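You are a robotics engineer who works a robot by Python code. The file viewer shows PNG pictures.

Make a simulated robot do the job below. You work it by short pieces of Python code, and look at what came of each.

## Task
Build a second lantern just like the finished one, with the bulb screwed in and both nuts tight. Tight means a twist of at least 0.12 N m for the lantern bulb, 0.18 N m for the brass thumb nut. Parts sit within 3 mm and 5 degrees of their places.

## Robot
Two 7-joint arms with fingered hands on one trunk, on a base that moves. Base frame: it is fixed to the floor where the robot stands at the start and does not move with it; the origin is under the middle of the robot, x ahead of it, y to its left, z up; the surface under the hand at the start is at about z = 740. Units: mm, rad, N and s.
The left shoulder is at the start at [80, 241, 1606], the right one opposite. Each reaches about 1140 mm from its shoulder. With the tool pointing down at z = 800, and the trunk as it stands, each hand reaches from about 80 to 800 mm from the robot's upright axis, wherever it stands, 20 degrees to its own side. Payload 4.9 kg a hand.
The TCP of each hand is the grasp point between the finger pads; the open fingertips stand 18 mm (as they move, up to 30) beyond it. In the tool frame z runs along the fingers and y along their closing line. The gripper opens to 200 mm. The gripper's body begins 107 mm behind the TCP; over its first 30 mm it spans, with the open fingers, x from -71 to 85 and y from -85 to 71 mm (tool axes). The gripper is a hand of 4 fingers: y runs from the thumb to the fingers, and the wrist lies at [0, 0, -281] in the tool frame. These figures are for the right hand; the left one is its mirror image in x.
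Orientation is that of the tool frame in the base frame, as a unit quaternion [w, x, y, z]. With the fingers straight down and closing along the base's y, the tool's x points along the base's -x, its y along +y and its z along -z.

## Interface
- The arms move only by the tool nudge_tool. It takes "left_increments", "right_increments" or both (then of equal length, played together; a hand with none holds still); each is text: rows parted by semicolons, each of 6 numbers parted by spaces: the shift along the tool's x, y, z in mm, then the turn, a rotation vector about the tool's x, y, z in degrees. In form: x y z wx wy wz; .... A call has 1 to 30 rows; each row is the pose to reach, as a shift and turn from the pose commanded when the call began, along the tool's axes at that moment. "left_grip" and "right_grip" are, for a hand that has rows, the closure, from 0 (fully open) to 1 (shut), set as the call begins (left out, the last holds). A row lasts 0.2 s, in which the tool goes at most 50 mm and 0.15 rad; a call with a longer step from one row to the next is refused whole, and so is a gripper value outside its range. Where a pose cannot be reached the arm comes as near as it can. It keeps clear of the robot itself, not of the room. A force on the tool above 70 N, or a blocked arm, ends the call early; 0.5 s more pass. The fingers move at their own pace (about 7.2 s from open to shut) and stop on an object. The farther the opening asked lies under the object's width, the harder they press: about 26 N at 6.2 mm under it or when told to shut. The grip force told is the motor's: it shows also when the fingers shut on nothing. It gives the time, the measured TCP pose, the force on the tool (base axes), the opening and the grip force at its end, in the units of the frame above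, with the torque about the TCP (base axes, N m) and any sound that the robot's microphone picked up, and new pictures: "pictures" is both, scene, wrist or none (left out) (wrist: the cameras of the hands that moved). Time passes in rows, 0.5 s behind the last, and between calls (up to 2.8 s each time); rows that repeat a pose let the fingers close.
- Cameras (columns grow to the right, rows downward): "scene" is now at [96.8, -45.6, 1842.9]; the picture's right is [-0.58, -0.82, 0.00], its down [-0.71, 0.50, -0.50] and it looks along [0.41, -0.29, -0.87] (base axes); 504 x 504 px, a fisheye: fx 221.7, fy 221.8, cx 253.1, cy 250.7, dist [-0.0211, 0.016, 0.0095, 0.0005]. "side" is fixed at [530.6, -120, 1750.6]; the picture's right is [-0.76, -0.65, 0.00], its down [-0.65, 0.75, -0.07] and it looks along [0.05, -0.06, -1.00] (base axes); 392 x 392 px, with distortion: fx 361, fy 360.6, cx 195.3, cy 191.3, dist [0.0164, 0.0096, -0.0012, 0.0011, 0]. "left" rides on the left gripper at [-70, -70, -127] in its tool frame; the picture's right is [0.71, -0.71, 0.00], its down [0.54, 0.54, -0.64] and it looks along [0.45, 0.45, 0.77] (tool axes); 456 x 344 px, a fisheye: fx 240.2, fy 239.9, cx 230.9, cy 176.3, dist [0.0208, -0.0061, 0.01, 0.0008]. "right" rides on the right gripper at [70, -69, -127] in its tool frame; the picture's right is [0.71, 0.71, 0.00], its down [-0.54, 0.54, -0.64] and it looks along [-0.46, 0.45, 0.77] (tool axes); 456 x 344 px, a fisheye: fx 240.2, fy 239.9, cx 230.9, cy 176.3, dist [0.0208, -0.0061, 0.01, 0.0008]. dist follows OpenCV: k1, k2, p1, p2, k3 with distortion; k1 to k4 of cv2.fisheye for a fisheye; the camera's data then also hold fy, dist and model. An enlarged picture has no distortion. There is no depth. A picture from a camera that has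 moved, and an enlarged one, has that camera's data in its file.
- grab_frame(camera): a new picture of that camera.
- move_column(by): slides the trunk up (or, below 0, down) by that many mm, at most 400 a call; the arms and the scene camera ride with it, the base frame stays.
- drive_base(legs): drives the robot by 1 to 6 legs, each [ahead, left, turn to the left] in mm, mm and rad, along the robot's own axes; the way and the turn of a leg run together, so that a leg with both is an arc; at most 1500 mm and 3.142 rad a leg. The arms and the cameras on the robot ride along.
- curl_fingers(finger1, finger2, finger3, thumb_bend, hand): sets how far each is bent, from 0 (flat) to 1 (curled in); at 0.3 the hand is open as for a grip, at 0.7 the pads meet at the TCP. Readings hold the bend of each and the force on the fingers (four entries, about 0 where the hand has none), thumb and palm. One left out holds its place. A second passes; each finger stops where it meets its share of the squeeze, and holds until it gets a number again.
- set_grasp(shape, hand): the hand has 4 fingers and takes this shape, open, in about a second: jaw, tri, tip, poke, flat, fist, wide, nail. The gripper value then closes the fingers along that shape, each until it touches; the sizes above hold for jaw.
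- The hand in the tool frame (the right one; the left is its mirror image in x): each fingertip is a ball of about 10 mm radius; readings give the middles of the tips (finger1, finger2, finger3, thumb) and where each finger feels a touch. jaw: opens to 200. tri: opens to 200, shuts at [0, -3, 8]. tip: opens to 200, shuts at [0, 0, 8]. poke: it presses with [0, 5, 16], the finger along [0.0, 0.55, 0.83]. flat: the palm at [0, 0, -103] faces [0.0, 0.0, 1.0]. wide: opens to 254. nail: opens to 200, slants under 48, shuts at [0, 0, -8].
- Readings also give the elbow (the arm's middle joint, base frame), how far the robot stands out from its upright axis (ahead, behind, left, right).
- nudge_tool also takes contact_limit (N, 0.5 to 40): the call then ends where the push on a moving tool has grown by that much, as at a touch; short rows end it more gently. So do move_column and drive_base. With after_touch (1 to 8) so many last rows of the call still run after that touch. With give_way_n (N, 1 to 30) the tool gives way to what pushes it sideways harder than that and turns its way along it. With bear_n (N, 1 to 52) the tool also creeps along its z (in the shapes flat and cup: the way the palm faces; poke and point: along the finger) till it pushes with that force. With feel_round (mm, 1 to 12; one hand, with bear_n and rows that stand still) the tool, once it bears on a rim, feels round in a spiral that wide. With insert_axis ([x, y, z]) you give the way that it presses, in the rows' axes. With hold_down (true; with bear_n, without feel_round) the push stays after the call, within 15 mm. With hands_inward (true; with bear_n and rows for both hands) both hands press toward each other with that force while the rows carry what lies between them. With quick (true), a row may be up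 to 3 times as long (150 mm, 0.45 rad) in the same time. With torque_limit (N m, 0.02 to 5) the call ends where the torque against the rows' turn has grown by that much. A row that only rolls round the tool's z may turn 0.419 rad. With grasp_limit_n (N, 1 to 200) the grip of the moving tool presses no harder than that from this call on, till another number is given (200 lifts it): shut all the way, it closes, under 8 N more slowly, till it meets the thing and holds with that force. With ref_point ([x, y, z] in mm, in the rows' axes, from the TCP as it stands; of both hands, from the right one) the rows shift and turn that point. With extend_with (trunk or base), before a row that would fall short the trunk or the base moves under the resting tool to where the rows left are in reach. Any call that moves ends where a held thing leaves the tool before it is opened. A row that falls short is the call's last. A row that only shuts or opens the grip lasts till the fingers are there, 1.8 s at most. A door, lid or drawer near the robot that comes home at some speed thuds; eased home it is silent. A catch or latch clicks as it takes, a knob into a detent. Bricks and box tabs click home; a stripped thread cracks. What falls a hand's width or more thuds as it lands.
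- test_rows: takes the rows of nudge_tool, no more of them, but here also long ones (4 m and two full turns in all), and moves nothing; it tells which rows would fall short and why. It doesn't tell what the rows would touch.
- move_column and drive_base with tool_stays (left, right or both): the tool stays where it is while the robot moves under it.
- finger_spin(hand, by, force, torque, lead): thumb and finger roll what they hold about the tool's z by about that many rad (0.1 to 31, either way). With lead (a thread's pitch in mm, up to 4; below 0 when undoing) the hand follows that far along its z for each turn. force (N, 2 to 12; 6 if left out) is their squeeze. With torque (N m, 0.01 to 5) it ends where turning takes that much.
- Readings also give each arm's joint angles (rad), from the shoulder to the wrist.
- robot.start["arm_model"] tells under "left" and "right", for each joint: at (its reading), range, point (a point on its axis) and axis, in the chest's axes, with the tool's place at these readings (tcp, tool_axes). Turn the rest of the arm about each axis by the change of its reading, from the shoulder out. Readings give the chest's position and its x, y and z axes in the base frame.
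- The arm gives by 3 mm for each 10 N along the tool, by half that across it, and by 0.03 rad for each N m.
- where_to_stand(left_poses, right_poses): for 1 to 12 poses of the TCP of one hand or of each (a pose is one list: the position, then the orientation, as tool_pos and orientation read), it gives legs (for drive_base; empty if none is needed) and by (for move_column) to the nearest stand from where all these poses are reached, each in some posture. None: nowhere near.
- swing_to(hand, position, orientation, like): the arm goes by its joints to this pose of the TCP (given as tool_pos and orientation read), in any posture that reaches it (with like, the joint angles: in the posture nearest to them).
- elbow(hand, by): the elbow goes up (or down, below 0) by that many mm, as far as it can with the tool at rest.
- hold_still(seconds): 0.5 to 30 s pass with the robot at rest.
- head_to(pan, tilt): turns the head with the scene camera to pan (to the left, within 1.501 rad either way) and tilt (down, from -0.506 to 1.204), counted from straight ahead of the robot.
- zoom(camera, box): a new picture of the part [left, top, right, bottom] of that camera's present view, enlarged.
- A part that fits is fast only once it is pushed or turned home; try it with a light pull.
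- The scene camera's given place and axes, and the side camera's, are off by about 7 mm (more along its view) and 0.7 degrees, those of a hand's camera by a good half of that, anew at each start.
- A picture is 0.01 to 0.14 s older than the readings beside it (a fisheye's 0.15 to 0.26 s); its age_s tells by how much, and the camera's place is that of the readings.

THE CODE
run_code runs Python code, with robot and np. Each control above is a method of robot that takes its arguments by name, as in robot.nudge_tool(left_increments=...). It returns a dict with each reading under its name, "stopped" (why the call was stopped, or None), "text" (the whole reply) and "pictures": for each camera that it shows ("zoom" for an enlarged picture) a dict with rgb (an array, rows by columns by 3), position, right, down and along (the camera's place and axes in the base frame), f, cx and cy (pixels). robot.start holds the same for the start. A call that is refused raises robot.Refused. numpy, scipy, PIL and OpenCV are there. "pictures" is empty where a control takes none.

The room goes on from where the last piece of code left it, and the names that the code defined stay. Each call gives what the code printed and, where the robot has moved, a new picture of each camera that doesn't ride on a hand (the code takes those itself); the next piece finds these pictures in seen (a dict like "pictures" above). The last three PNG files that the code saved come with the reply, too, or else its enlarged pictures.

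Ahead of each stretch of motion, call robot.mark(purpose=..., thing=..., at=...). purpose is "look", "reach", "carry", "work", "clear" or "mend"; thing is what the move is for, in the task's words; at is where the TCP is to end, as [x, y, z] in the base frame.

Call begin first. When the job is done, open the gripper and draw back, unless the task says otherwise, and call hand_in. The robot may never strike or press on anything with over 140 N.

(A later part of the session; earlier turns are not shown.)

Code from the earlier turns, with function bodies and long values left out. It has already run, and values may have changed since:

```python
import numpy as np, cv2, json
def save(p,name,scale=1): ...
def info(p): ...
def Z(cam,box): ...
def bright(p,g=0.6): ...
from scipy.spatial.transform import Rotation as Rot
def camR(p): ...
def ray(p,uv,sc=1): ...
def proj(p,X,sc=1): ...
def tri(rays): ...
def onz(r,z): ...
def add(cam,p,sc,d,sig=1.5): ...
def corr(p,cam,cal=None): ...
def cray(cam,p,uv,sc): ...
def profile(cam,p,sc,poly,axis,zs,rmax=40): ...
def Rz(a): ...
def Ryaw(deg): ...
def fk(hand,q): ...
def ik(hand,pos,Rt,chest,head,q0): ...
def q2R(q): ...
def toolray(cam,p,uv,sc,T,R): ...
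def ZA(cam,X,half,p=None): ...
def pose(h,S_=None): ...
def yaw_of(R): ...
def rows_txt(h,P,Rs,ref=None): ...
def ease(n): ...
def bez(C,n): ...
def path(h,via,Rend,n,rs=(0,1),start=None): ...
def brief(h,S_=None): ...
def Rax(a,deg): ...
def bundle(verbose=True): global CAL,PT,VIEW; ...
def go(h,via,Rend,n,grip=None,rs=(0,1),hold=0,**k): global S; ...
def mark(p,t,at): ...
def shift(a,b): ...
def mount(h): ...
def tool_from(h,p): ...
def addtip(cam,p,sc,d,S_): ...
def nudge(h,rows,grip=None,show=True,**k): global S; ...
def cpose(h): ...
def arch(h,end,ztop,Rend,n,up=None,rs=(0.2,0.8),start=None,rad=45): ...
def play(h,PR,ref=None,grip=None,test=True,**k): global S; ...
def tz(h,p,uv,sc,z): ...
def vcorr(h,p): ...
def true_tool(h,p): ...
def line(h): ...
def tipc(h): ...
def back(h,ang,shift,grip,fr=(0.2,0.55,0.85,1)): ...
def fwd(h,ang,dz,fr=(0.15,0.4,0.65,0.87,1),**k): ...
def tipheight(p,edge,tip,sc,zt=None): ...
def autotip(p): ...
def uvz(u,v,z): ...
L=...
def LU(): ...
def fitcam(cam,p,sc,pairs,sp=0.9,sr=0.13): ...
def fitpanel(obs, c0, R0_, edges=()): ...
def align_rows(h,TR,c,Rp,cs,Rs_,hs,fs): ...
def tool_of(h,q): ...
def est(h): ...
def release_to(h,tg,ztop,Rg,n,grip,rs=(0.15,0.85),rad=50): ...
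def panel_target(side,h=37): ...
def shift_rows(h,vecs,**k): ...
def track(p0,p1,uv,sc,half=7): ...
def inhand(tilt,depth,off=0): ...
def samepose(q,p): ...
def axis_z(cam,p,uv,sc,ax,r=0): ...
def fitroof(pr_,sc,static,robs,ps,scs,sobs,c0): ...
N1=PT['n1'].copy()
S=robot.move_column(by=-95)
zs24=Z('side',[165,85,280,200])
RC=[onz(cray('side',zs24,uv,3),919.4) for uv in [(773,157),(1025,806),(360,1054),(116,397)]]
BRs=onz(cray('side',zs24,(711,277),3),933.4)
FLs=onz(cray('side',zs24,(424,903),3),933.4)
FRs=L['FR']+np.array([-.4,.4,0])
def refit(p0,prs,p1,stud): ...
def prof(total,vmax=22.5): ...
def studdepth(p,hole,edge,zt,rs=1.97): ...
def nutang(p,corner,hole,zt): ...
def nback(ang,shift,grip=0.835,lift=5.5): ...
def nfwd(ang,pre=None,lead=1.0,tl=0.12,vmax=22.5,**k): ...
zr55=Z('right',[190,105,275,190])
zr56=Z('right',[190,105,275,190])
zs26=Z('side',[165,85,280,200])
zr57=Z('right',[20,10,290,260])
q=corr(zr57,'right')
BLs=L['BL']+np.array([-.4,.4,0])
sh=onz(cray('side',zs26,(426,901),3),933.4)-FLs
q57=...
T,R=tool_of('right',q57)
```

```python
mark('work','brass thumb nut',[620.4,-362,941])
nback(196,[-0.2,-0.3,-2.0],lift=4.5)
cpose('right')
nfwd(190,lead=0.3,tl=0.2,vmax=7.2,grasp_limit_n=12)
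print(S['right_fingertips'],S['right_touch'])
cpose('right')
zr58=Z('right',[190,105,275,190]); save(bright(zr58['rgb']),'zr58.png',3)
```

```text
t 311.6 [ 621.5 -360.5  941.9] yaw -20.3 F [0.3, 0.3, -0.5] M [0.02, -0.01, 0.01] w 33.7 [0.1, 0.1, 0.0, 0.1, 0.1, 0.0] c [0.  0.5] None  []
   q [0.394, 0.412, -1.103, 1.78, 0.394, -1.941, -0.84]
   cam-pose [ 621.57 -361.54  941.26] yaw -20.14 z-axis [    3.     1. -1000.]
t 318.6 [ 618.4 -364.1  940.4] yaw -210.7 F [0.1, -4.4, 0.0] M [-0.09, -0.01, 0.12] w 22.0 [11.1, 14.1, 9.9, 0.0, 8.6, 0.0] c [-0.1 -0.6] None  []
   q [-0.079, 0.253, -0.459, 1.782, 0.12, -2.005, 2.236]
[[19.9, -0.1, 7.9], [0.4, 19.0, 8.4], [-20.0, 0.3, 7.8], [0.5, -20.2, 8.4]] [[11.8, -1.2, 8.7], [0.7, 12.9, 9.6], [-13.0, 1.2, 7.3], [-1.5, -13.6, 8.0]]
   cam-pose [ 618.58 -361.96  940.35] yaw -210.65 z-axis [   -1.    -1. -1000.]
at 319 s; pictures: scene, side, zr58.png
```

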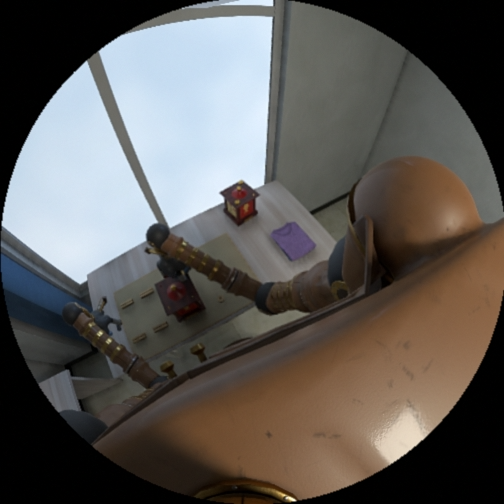

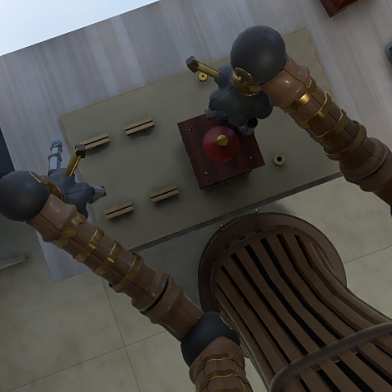

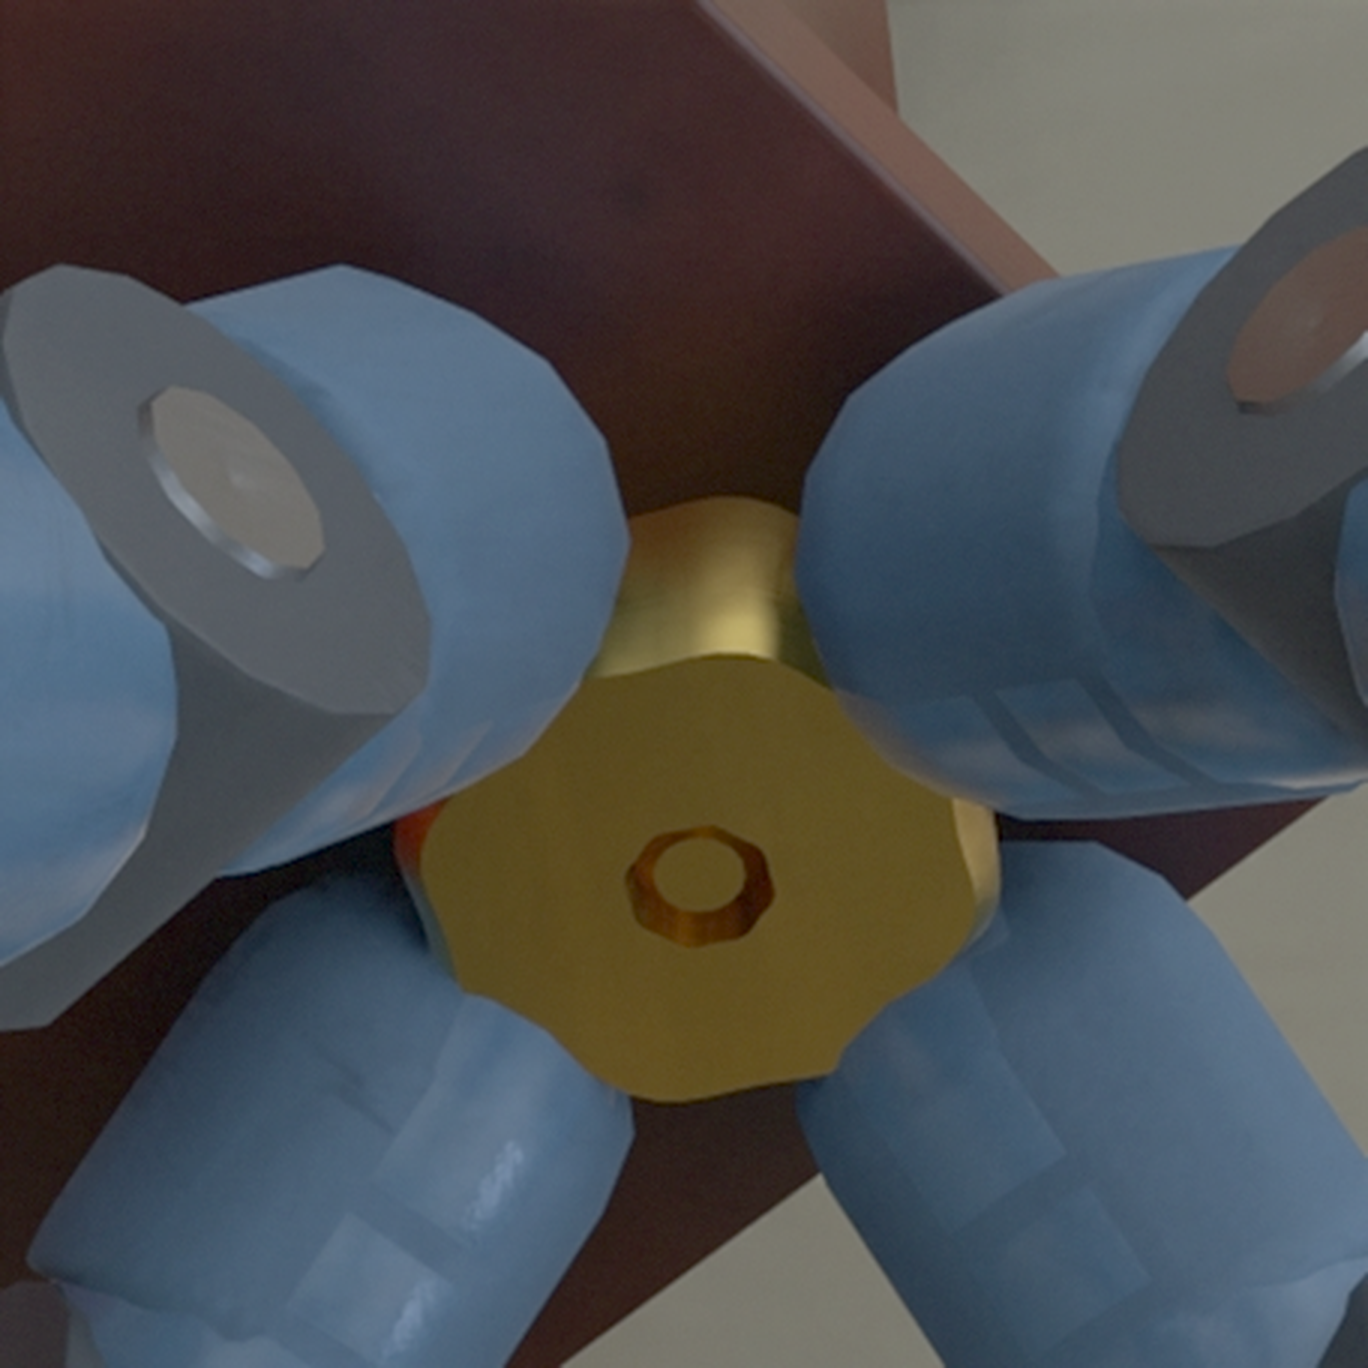

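```python
from scipy import ndimage as ni
def holefit(p,c,sc=9):
    a=cv2.resize(p['rgb'][:,:,1].astype(np.float32),None,fx=sc,fy=sc,interpolation=cv2.INTER_CUBIC)
    u,v=int(c[0]*sc/3),int(c[1]*sc/3); h=int(100*sc/3); w=a[v-h:v+h,u-h:u+h]
    bg=np.median(np.r_[w[:20].ravel(),w[-20:].ravel()]); m=w<bg*0.8
    lab,n=ni.label(m); m=lab==(1+np.argmax(ni.sum(m,lab,range(1,n+1)))); f=ni.binary_fill_holes(m); inner=ni.binary_opening(f&~m,iterations=15)
    ch=np.array(ni.center_of_mass(f))[::-1]; ci=np.array(ni.center_of_mass(inner))[::-1]
    ch=(ch+[u-h,v-h]+.5)*3/sc-.5; ci=(ci+[u-h,v-h]+.5)*3/sc-.5
    c0=tz('right',p,ch,3,5.5); c1=tz('right',p,ci,3,5.5); c2=tz('right',p,ci,3,6.5); e=(c2-c1)[:2]; d=(c0-c1)[:2]@e/(e@e)
    cnt=max(cv2.findContours(f.astype(np.uint8),cv2.RETR_EXTERNAL,cv2.CHAIN_APPROX_NONE)[0],key=len)[::6,0]
    P=np.array([tz('right',p,(x+[u-h,v-h]+.5)*3/sc-.5,3,5.5)-c0 for x in cnt]); th=np.arctan2(P[:,1],P[:,0]); r=np.hypot(P[:,0],P[:,1])
    A=np.c_[np.ones(len(th)),np.cos(8*th),np.sin(8*th),np.cos(2*th),np.sin(2*th),np.cos(th),np.sin(th)]; k=np.linalg.lstsq(A,r,rcond=None)[0]
    lag=(np.degrees(np.arctan2(k[2],k[1]))/8)%45-22.5
    print('hole',ch,'flat',ci,'areas',f.sum()//9,inner.sum()//9,'centre',c0[:2],'depth %.3f'%d,'nut angle %.1f'%lag); return d,lag,c0
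for p,c in [(zr55,(724,891)),(zr56,(726,888)),(zr58,(700,886))]: holefit(p,c)
zs27=Z('side',[165,85,280,200]); save(bright(zs27['rgb']),'zs27.png',3)
for uv in [(424,903),(1025,806),(360,1054),(116,397)]:
    t=track(zs24,zs27,uv,3); print(uv,t,onz(cray('side',zs27,t[0],3),920)-onz(cray('side',zs24,uv,3),920))
```

```text
hole [723.36 891.5 ] flat [722.71 875.11] areas 14245 4905 centre [-1.03  0.9 ] depth 1.230 nut angle -10.7
hole [725.07 887.38] flat [724.81 873.25] areas 14202 4948 centre [-0.82  0.79] depth 1.060 nut angle -11.5
hole [699.19 885.98] flat [698.85 874.43] areas 14241 4983 centre [-1.58 -0.08] depth 0.866 nut angle -13.3
(424, 903) ((424, 903), 0.95) [0. 0. 0.]
(1025, 806) ((1026, 813), 0.98) [-1.2   1.06  0.  ]
(360, 1054) ((359, 1053), 0.92) [ 0.32 -0.02  0.  ]
(116, 397) ((123, 393), 0.99) [-0.58 -1.74  0.  ]
at 319 s; pictures: zs27.png
```

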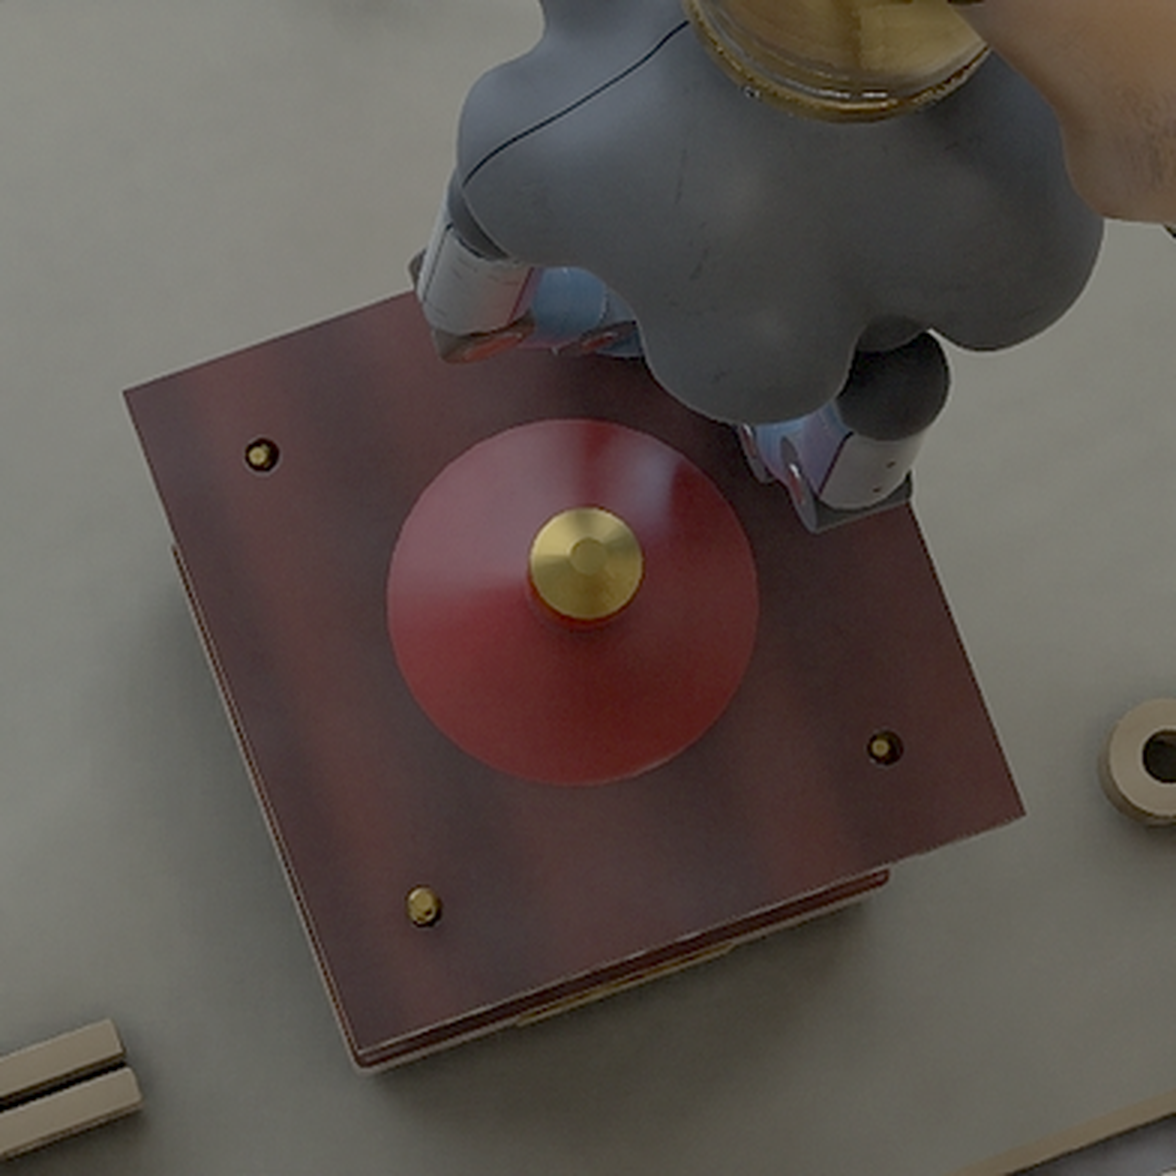

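```python
mark('work','brass thumb nut',[618.8,-362.3,940.5])
nback(106,[-0.3,0.6,0],lift=4.5)
cpose('right')
zr59=Z('right',[190,105,275,190]); save(bright(zr59['rgb']),'zr59.png',3)
nfwd(36,lead=0,tl=0.24,vmax=4.5,grasp_limit_n=24)
print(S['right_fingertips'],S['right_touch'],S['right_finger_force'])
cpose('right')
zr60=Z('right',[190,105,275,190]); save(bright(zr60['rgb']),'zr60.png',3)
def lantern_moved():
    z=Z('side',[165,85,280,200])
    for uv in [(773,157),(1025,806),(360,1054),(116,397)]:
        t=track(zs24,z,uv,3)
        if t[1]>0.85: print(uv,t,onz(cray('side',z,t[0],3),920)-onz(cray('side',zs24,uv,3),920))
    return z
zs28=lantern_moved()
```

```text
t 321.9 [ 618.5 -361.9  940.9] yaw -104.4 F [-0.5, -0.7, -0.2] M [-0.02, 0.01, 0.02] w 33.6 [0.0, 0.0, 0.0, 0.1, 0.0, 0.0] c [-0.5 -0.2] None  []
   q [0.161, 0.298, -0.759, 1.782, 0.22, -1.99, 0.475]
   cam-pose [ 620.01 -361.75  939.37] yaw -104.33 z-axis [    2.    -3. -1000.]
t 325.3 [ 620.6 -362.   939.6] yaw -140.2 F [-0.6, -2.0, 1.1] M [-0.04, 0.06, 0.13] w 21.6 [18.6, 19.7, 20.8, 0.0, 21.1, 0.0] c [ 0.4 -1.2] None  []
   q [0.063, 0.276, -0.63, 1.78, 0.182, -1.997, 1.056]
[[19.7, -2.9, 7.0], [2.8, 17.7, 6.8], [-18.9, 2.7, 7.5], [-1.1, -20.1, 7.9]] [[12.1, -2.9, 6.5], [2.1, 10.9, 6.7], [-13.2, 2.8, 8.0], [-0.2, -12.9, 8.4]] 24.1
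   cam-pose [ 620.17 -361.5   938.96] yaw -140.20 z-axis [    0.     5. -1000.]
(1025, 806) ((1025, 813), 0.98) [-1.03  1.21  0.  ]
(360, 1054) ((358, 1053), 0.88) [0.49 0.13 0.  ]
(116, 397) ((122, 392), 0.99) [-0.26 -1.77  0.  ]
at 325 s; pictures: scene, side, zr59.png, zr60.png
```

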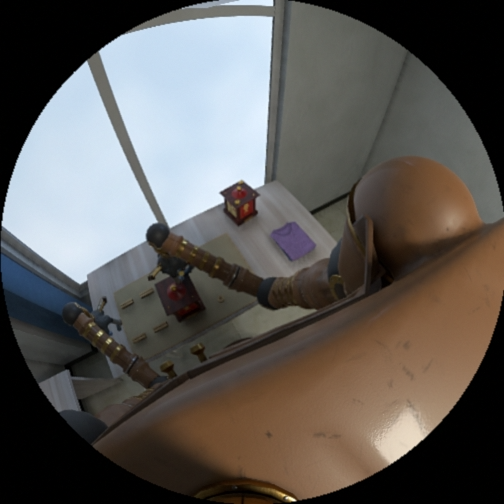

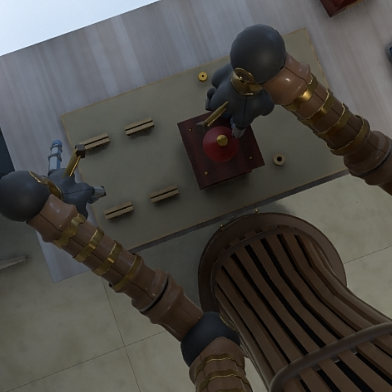

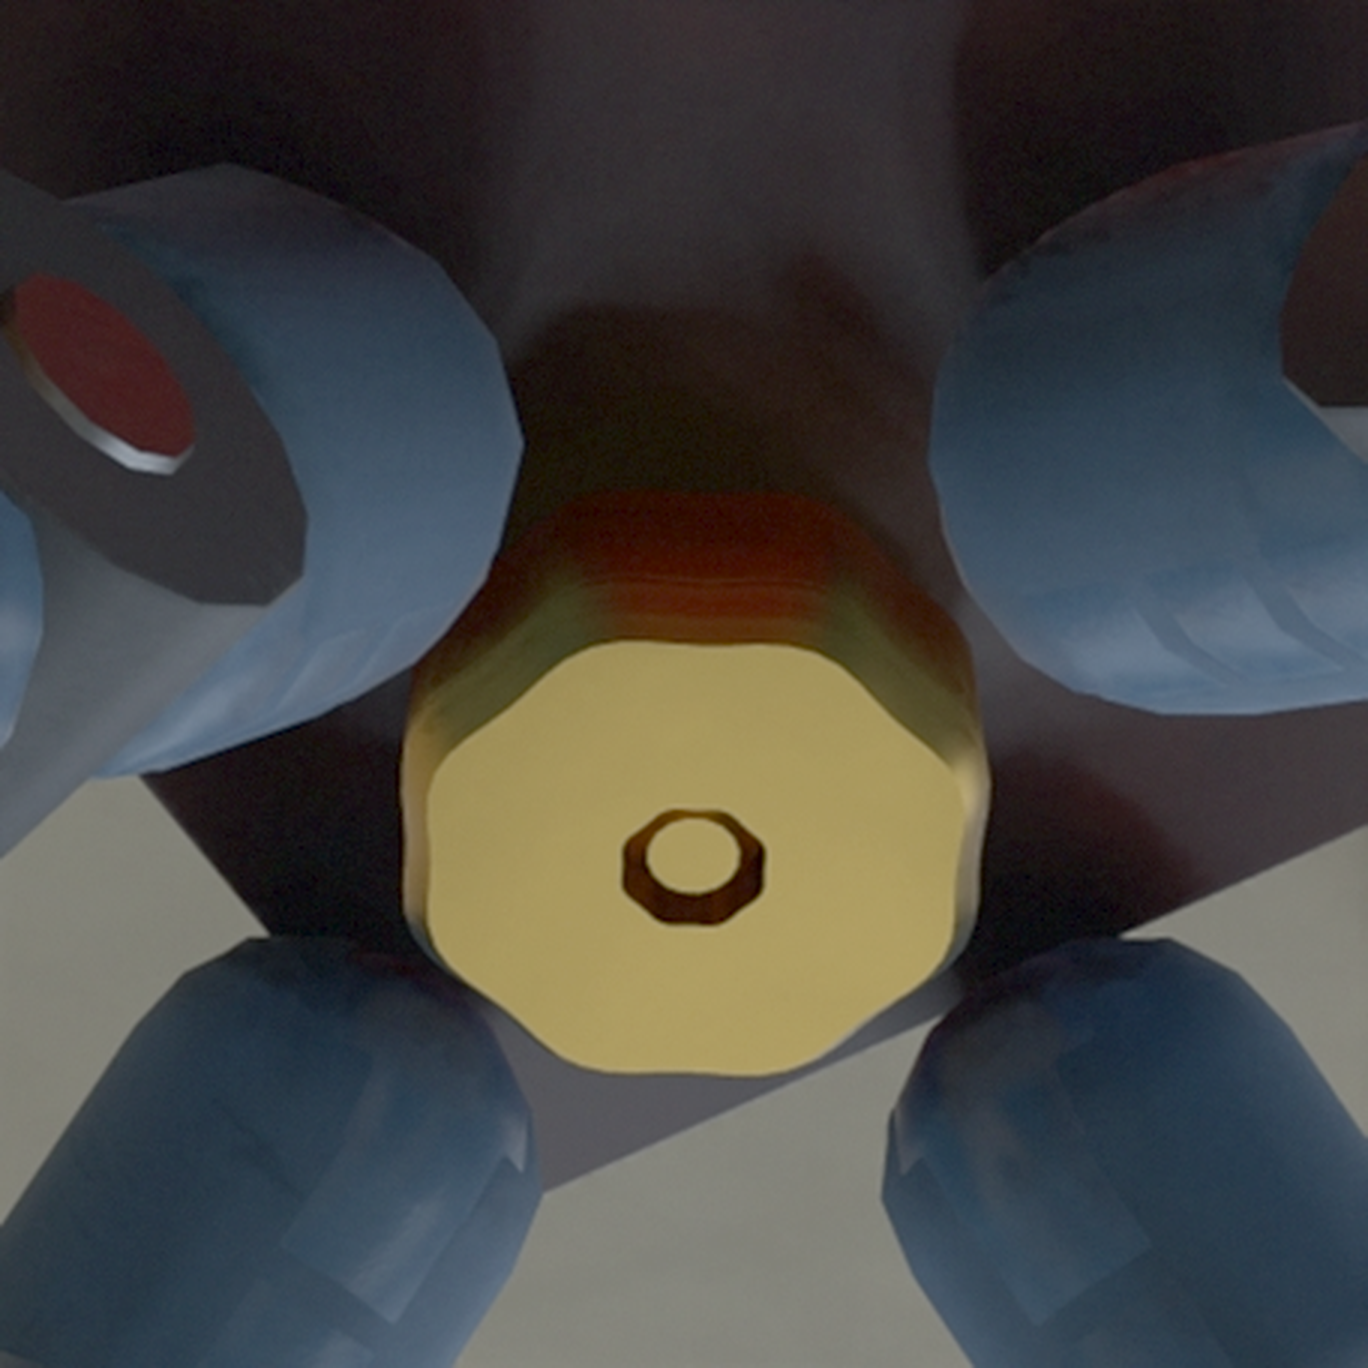

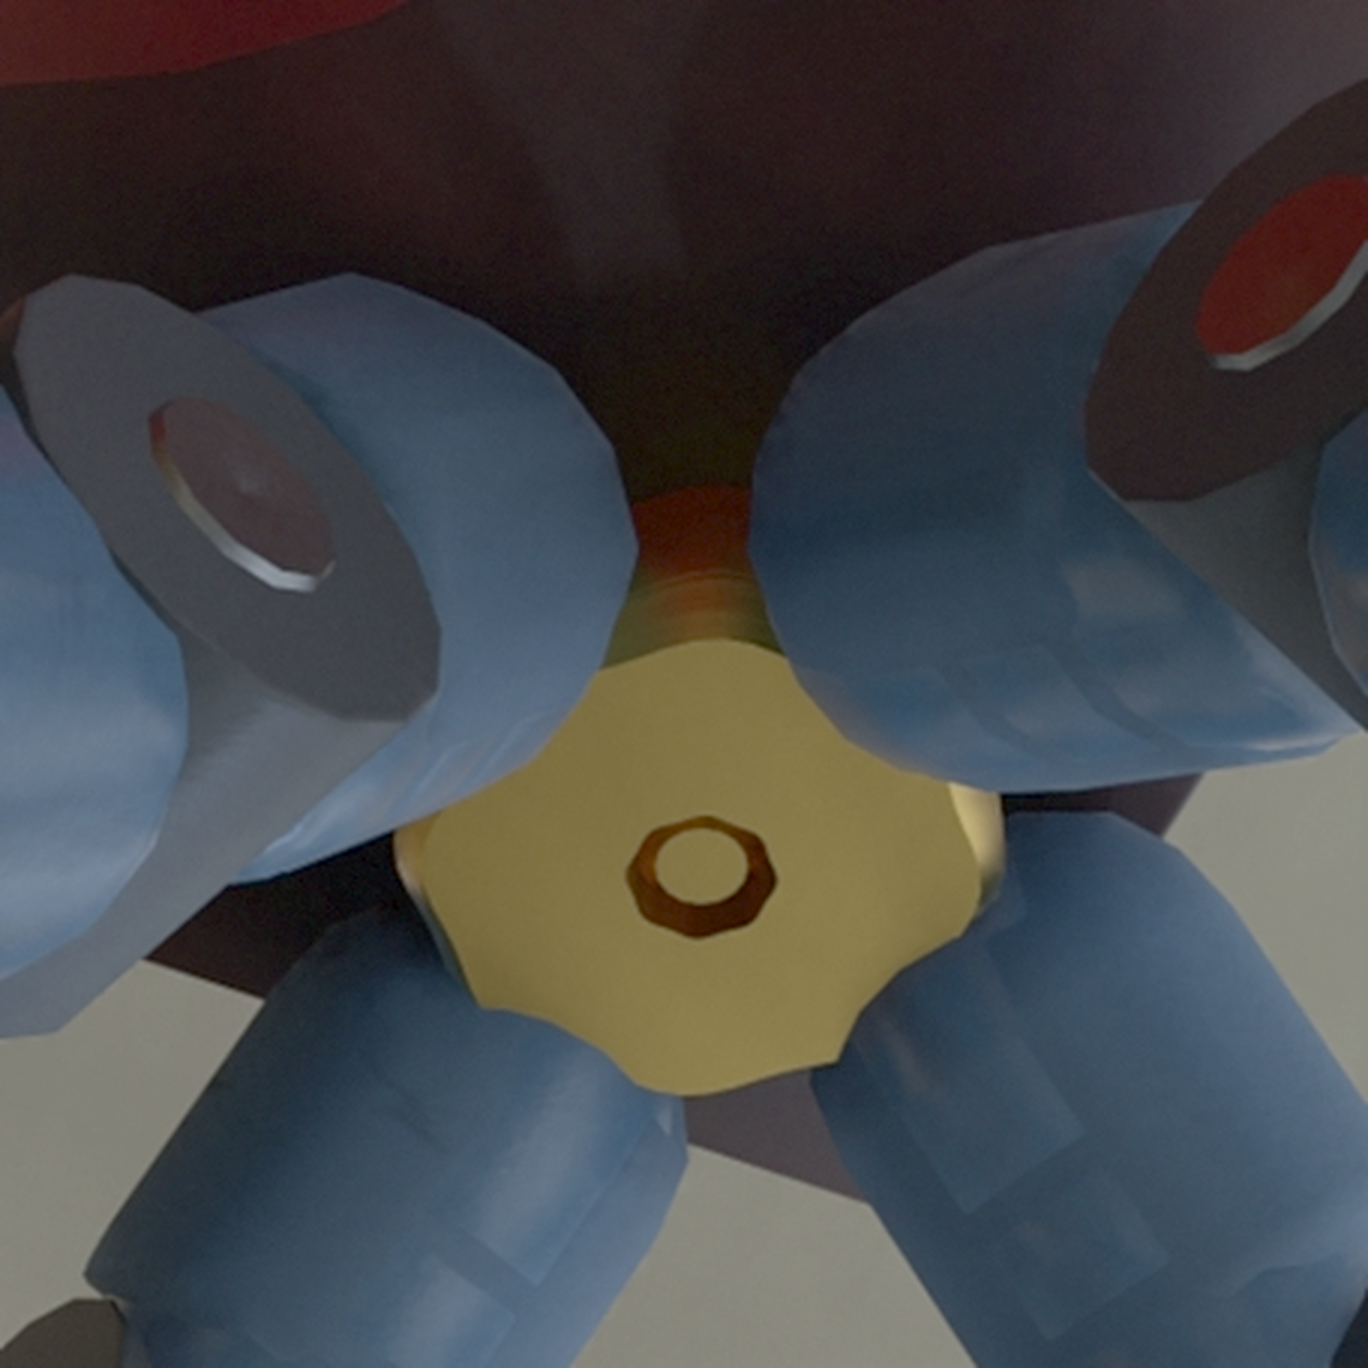

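```python
for p,c in [(zr59,(694,868)),(zr60,(701,877))]: holefit(p,c)
g=robot.grab_frame(camera='right'); print([k for k in g.keys()]); print(g['text'][:600])
zr61=Z('right',[190,105,275,190]); holefit(zr61,(701,877))
print(S['text'])
```

```text
hole [693.06 867.43] flat [692.91 855.26] areas 14199 4997 centre [-1.05 -1.  ] depth 0.914 nut angle 1.7
hole [700.79 876.88] flat [701.03 865.7 ] areas 14492 4989 centre [-1.17 -0.39] depth 0.838 nut angle -18.7
['stopped', 'text', 'taken', 'pictures']
taken
hole [700.8  876.91] flat [701.03 865.72] areas 14498 4989 centre [-1.17 -0.39] depth 0.839 nut angle -18.7
time_s: 325.3
left_tool_pos: [759.4, 34.3, 887.9]
left_orientation: [0.001, 0.247, 0.969, -0.002]
left_force: [-0.7, 0.0, -0.3]
left_moment: [0.01, 0.02, 0.0]
left_width: 31.1
left_finger_force: 0.1
left_shape: tip
left_bend: [0.0, 0.64, 0.0, 0.64]
left_finger forces: [0.0, 0.0, 0.0, 0.0, 0.0, 0.1]
left_fingertips: [[-146.1, -0.3, -13.3], [0.0, 25.1, 7.5], [145.5, -0.3, -13.0], [0.4, -25.4, 7.8]]
left_joint angles: [-0.45, 0.082, 0.885, 1.874, -0.061, -1.922, 1.061]
left_elbow: [355.4, 35.5, 1066.4]
right_tool_pos: [620.6, -362.0, 939.6]
right_orientation: [-0.002, 0.94, 0.34, 0.001]
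right_force: [-0.6, -2.0, 1.1]
right_moment: [-0.04, 0.06, 0.13]
right_width: 21.6
right_finger_force: 24.1
right_shape: jaw
right_bend: [0.67, 0.67, 0.67, 0.65]
right_finger forces: [18.6, 19.7, 20.8, 0.0, 21.1, 0.0]
right_fingertips: [[19.7, -2.9, 7.0], [2.8, 17.7, 6.8], [-18.9, 2.7, 7.5], [-1.1, -20.1, 7.9]]
right_touch: [[12.1, -2.9, 6.5], [2.1, 10.9, 6.7], [-13.2, 2.8, 8.0], [-0.2, -12.9, 8.4]]
right_joint angles: [0.063, 0.276, -0.63, 1.78, 0.182, -1.997, 1.056]
right_elbow: [228.3, -423.8, 1085.9]
right joints allow a turn about the tool's z of: [2.094, -4.887]
trunk travel left (down, up): [-528.0, 312.0]
robot x, y, heading: [114.0, -118.0, -0.446]
stands out: [676.0, 300.0, 497.0, 323.0]
chest position: [118.4, -120.9, 1511.0]
chest axes: [[0.9025, -0.4307, -0.0034], [0.4307, 0.9025, -0.0006], [0.0034, -0.0009, 1.0]]
head pan, tilt: [-0.616, 1.047]
at 325 s; pictures: 414_zoom.png
```

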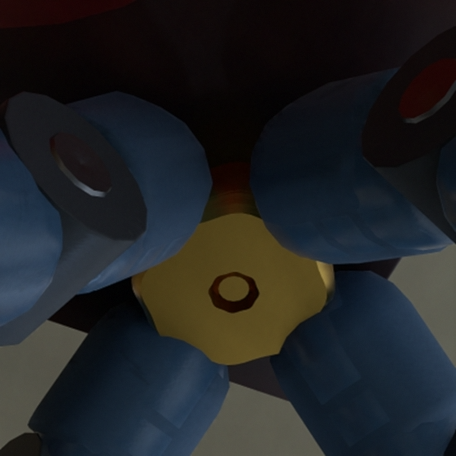

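```python
nudge('right',[[0,0,0,0,0,35*f] for f in prof(35,5)],torque_limit=0.13,show=False); line('right')
print(S['right_fingertips'],S['right_touch'],S['right_finger_force'])
zr62=Z('right',[190,105,275,190]); save(bright(zr62['rgb']),'zr62.png',3)
holefit(zr62,(701,877))
zs28=lantern_moved()
```

```text
t 327.4 [ 620.1 -361.6  939.7] yaw -175.3 F [-3.6, -1.5, 0.1] M [-0.05, 0.01, 0.18] w 21.6 [22.2, 25.3, 21.9, 0.0, 20.4, 0.0] c [-0.4  0.6] None  []
[[18.0, -1.8, 6.3], [2.2, 18.8, 7.1], [-18.8, -0.9, 6.3], [-0.3, -17.7, 7.2]] [[11.9, -1.9, 5.8], [0.4, 13.0, 7.2], [-13.1, -2.9, 7.6], [0.9, -11.4, 7.1]] 23.8
hole [717.44 891.99] flat [716.91 881.45] areas 14179 4962 centre [-1.24  0.73] depth 0.790 nut angle 17.8
(1025, 806) ((1026, 813), 0.98) [-1.2   1.06  0.  ]
(116, 397) ((124, 389), 0.99) [-0.14 -2.59  0.  ]
at 327 s; pictures: scene, side, zr62.png
```

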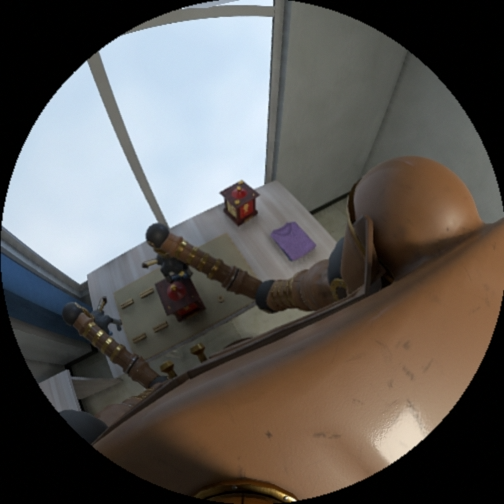

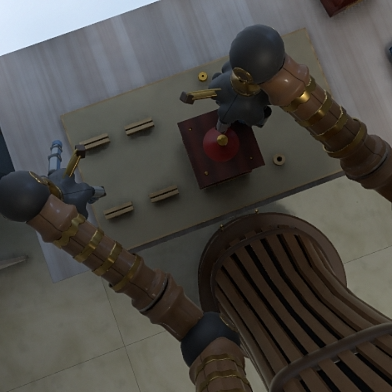

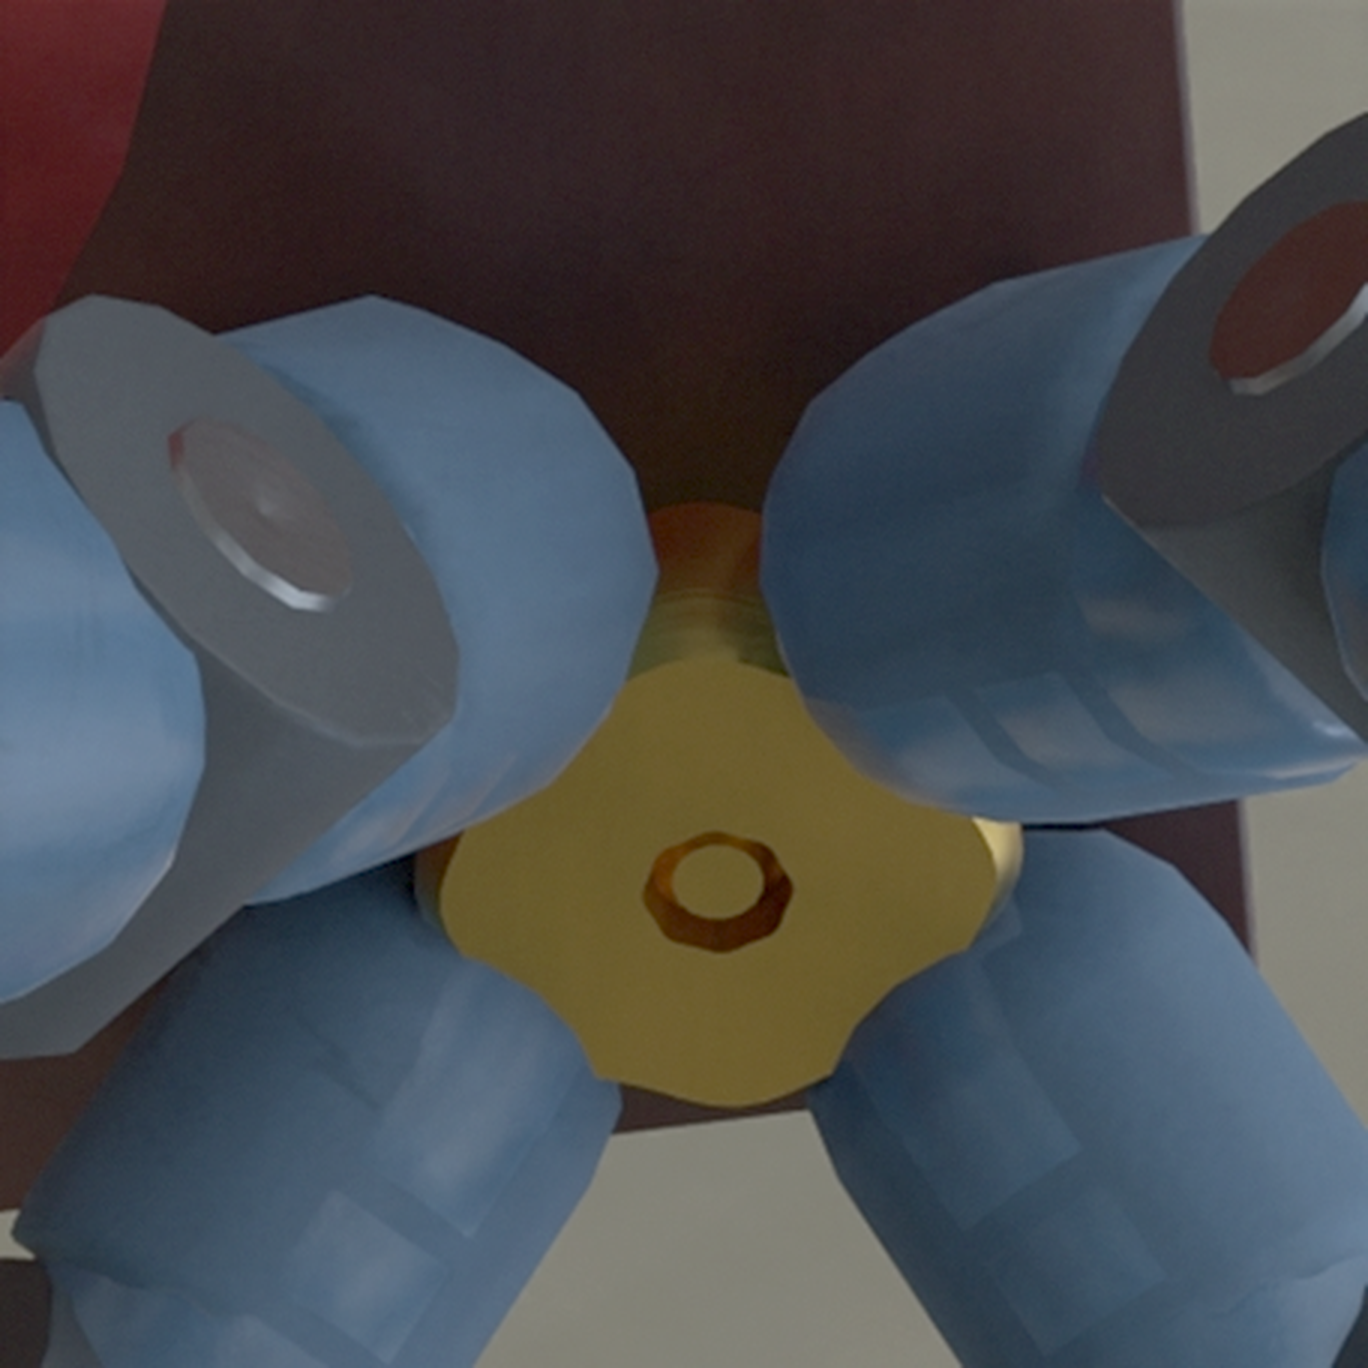

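```python
T,R=pose('right'); d=R.T@np.array([-0.5,-0.2,0])
nudge('right',[[*(d*f),0,0,38*f] for f in prof(38,5)],torque_limit=0.11,show=False); line('right')
print(S['right_fingertips'],S['right_touch'],S['right_finger_force'],S['right_joint angles'])
zr63=Z('right',[190,105,275,190]); save(bright(zr63['rgb']),'zr63.png',3)
holefit(zr63,(710,885))
zs28=lantern_moved()
```

```text
t 329.3 [ 620.1 -361.3  941.5] yaw -198.4 F [-1.6, -0.2, -0.3] M [-0.07, 0.01, 0.34] w 21.4 [20.9, 27.5, 22.7, 0.0, 20.9, 0.0] c [-0.2  1.1] stopped in row 7 (right hand): the torque grew by the amount asked; the commanded pose is now the measured one  ['stopped in row 7 (right hand): the torque grew by the amount asked; the commanded pose is now the measured one']
[[18.0, -1.0, 6.8], [3.2, 19.8, 7.9], [-18.3, 1.4, 7.4], [-0.3, -17.7, 7.2]] [[11.7, -0.3, 6.9], [0.7, 13.3, 8.1], [-13.1, 0.4, 6.8], [0.7, -10.3, 7.1]] 24.5 [-0.056, 0.258, -0.487, 1.78, 0.133, -2.004, 2.033]
hole [739.06 900.18] flat [739.22 890.24] areas 13842 5019 centre [-0.88  1.74] depth 0.742 nut angle 9.8
(1025, 806) ((1026, 811), 0.99) [-0.91  0.72  0.  ]
(116, 397) ((123, 389), 0.99) [ 0.03 -2.44  0.  ]
at 329 s; pictures: scene, side, zr63.png
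```

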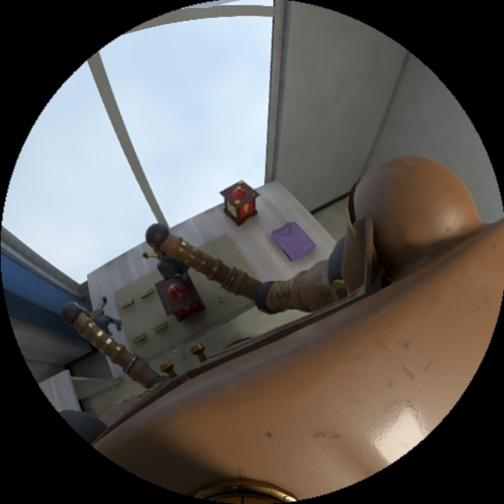

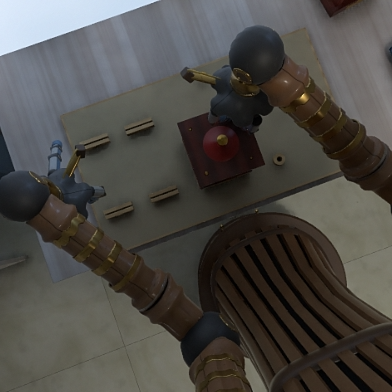

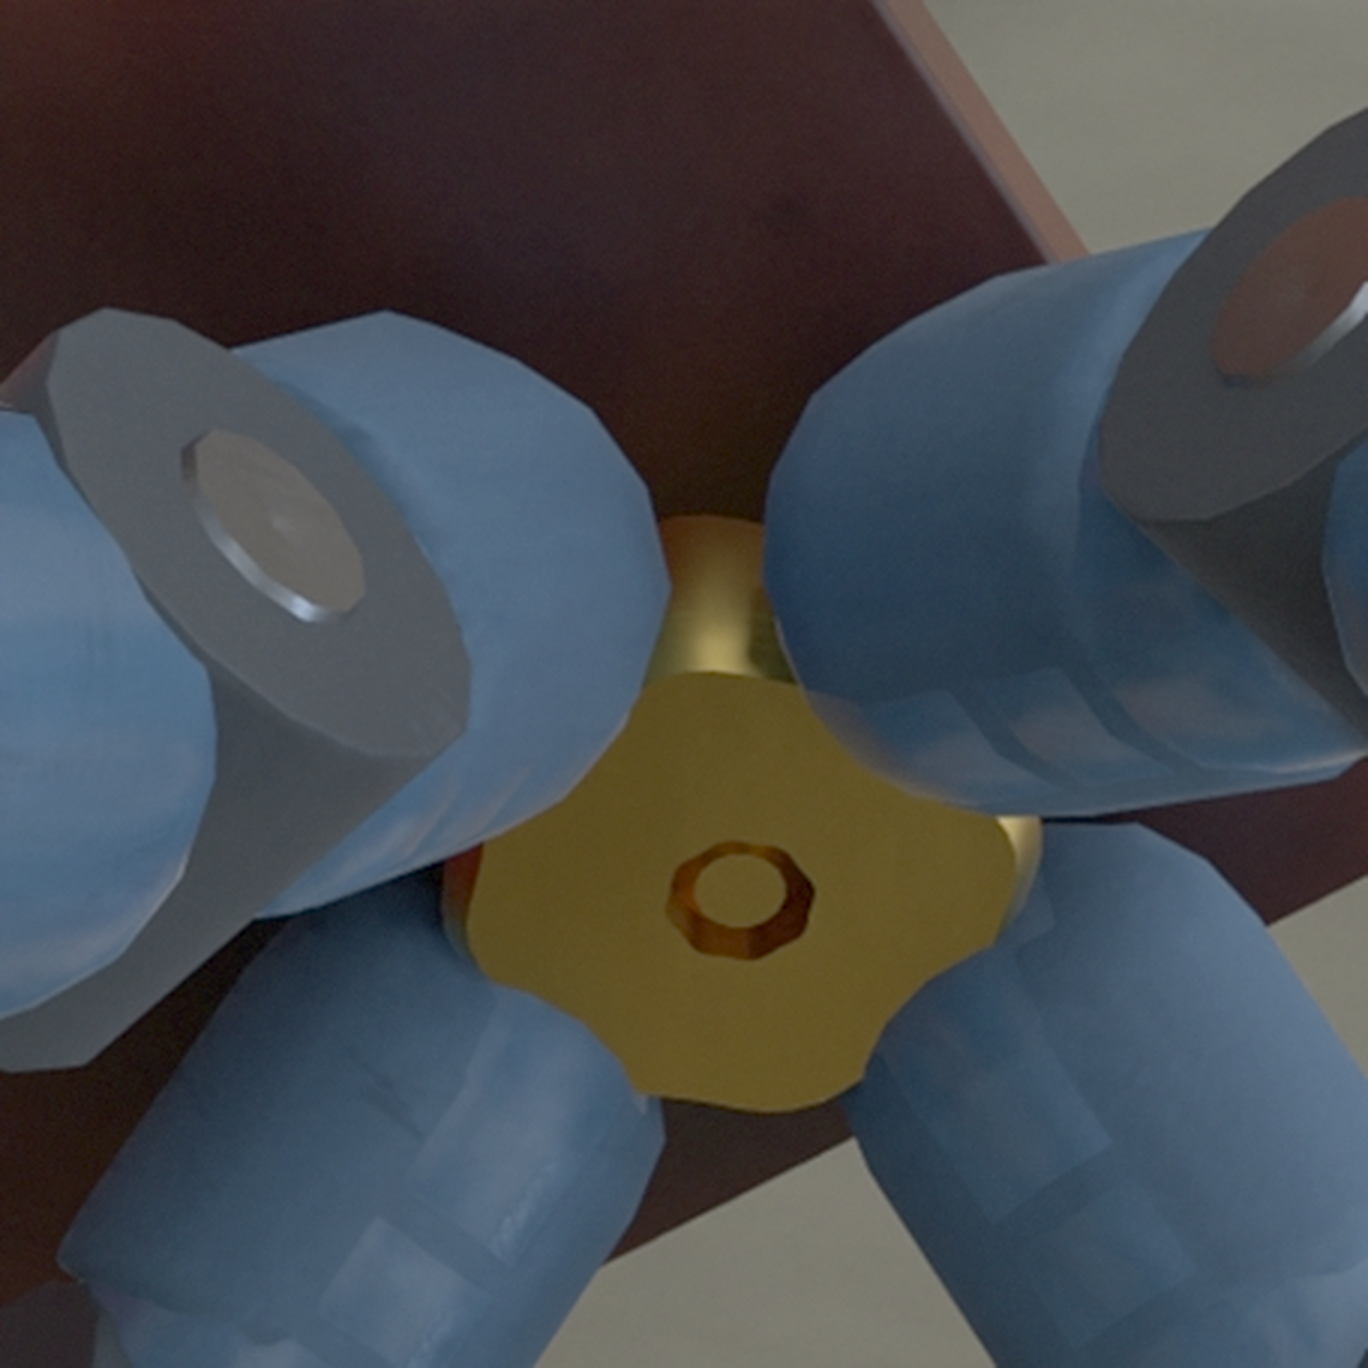

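```python
def yawpath(ref,tg,ztop,y1,y0,n,skip=2,end=1,rad=35):
    P,_=arch('right',tg,ztop,ref[1],n,start=ref,rad=rad)
    m=n-skip-end; i=np.arange(m); w=np.minimum(1,np.minimum((i+1)/3.,(m-i)/3.)); f=np.r_[np.zeros(skip),np.cumsum(w)/w.sum(),np.ones(end)]
    e=Rot.from_matrix(Ryaw(y0).T@ref[1]).as_rotvec()
    print('max deg/row',abs(y1-y0)*np.diff(f).max(),'max mm/row',np.linalg.norm(np.diff(P,axis=0),axis=1).max(),np.degrees(e))
    return P,[Ryaw(y0+(y1-y0)*x)@Rot.from_rotvec(e*(1-x)).as_matrix() for x in f]
ref=est('right'); tg=np.array([N1[0],N1[1],800.]); print(N1,ref[0],yaw_of(ref[1]))
P,Rs=yawpath(ref,tg,980,-26.6,-198.4,26,skip=2,end=0)
mark('clear','brass thumb nut',ref[0]+[0,0,30])
nudge('right',[[0]*6],grip=0.81,show=False,grasp_limit_n=8); line('right')
mark('reach','brass thumb nut',tg)
play('right',(P,Rs),ref=ref)
cpose('right')
zr64=Z('right',[160,85,305,230]); save(bright(zr64['rgb']),'zr64.png',3)
zs29=lantern_moved(); save(bright(zs29['rgb']),'zs29.png',3)
```

```text
[ 773.73 -432.13  761.4 ] [ 620.25 -361.13  941.31] -198.3791088131844
max deg/row 7.809090909090922 max mm/row 20.581125288294988 [-0.02 -0.1  -0.02]
t 330.8 [ 620.3 -361.2  942. ] yaw -199.0 F [-0.2, 0.3, 0.1] M [0.02, 0.02, 0.02] w 37.9 [0.0, 0.0, 0.6, 0.1, 0.1, 0.0] c [-0.5  0.5] None  []
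t 336.4 stopped: None | pos [ 773.3 -433.8  799.9] yaw -27.2 z-axis [    6.     1. -1000.] | F [-0.3, 0.2, -0.2] M [-0.03, -0.01, 0.0] | w 37.9 ff 0.0 [0.0, 0.0, 0.0, 0.0, 0.1, 0.0]
   tips [[28.1, 0.6, 8.4], [0.5, 28.8, 7.8], [-29.1, 0.1, 8.7], [0.5, -27.8, 8.0]] q [0.15, 0.862, -1.37, 0.904, 0.885, -1.276, -0.756] chest z 1510.8
   extra {"right joints allow a turn about the tool's z of": [4.014, -2.269]}
   cam-pose [ 772.18 -432.95  798.72] yaw -27.11 z-axis [    6.     1. -1000.]
(773, 157) ((784, 159), 0.99) [-2.19 -1.3   0.  ]
(1025, 806) ((1027, 811), 0.98) [-1.08  0.57  0.  ]
(116, 397) ((123, 390), 0.99) [-0.13 -2.26  0.  ]
at 336 s; pictures: scene, side, zr64.png, zs29.png
```

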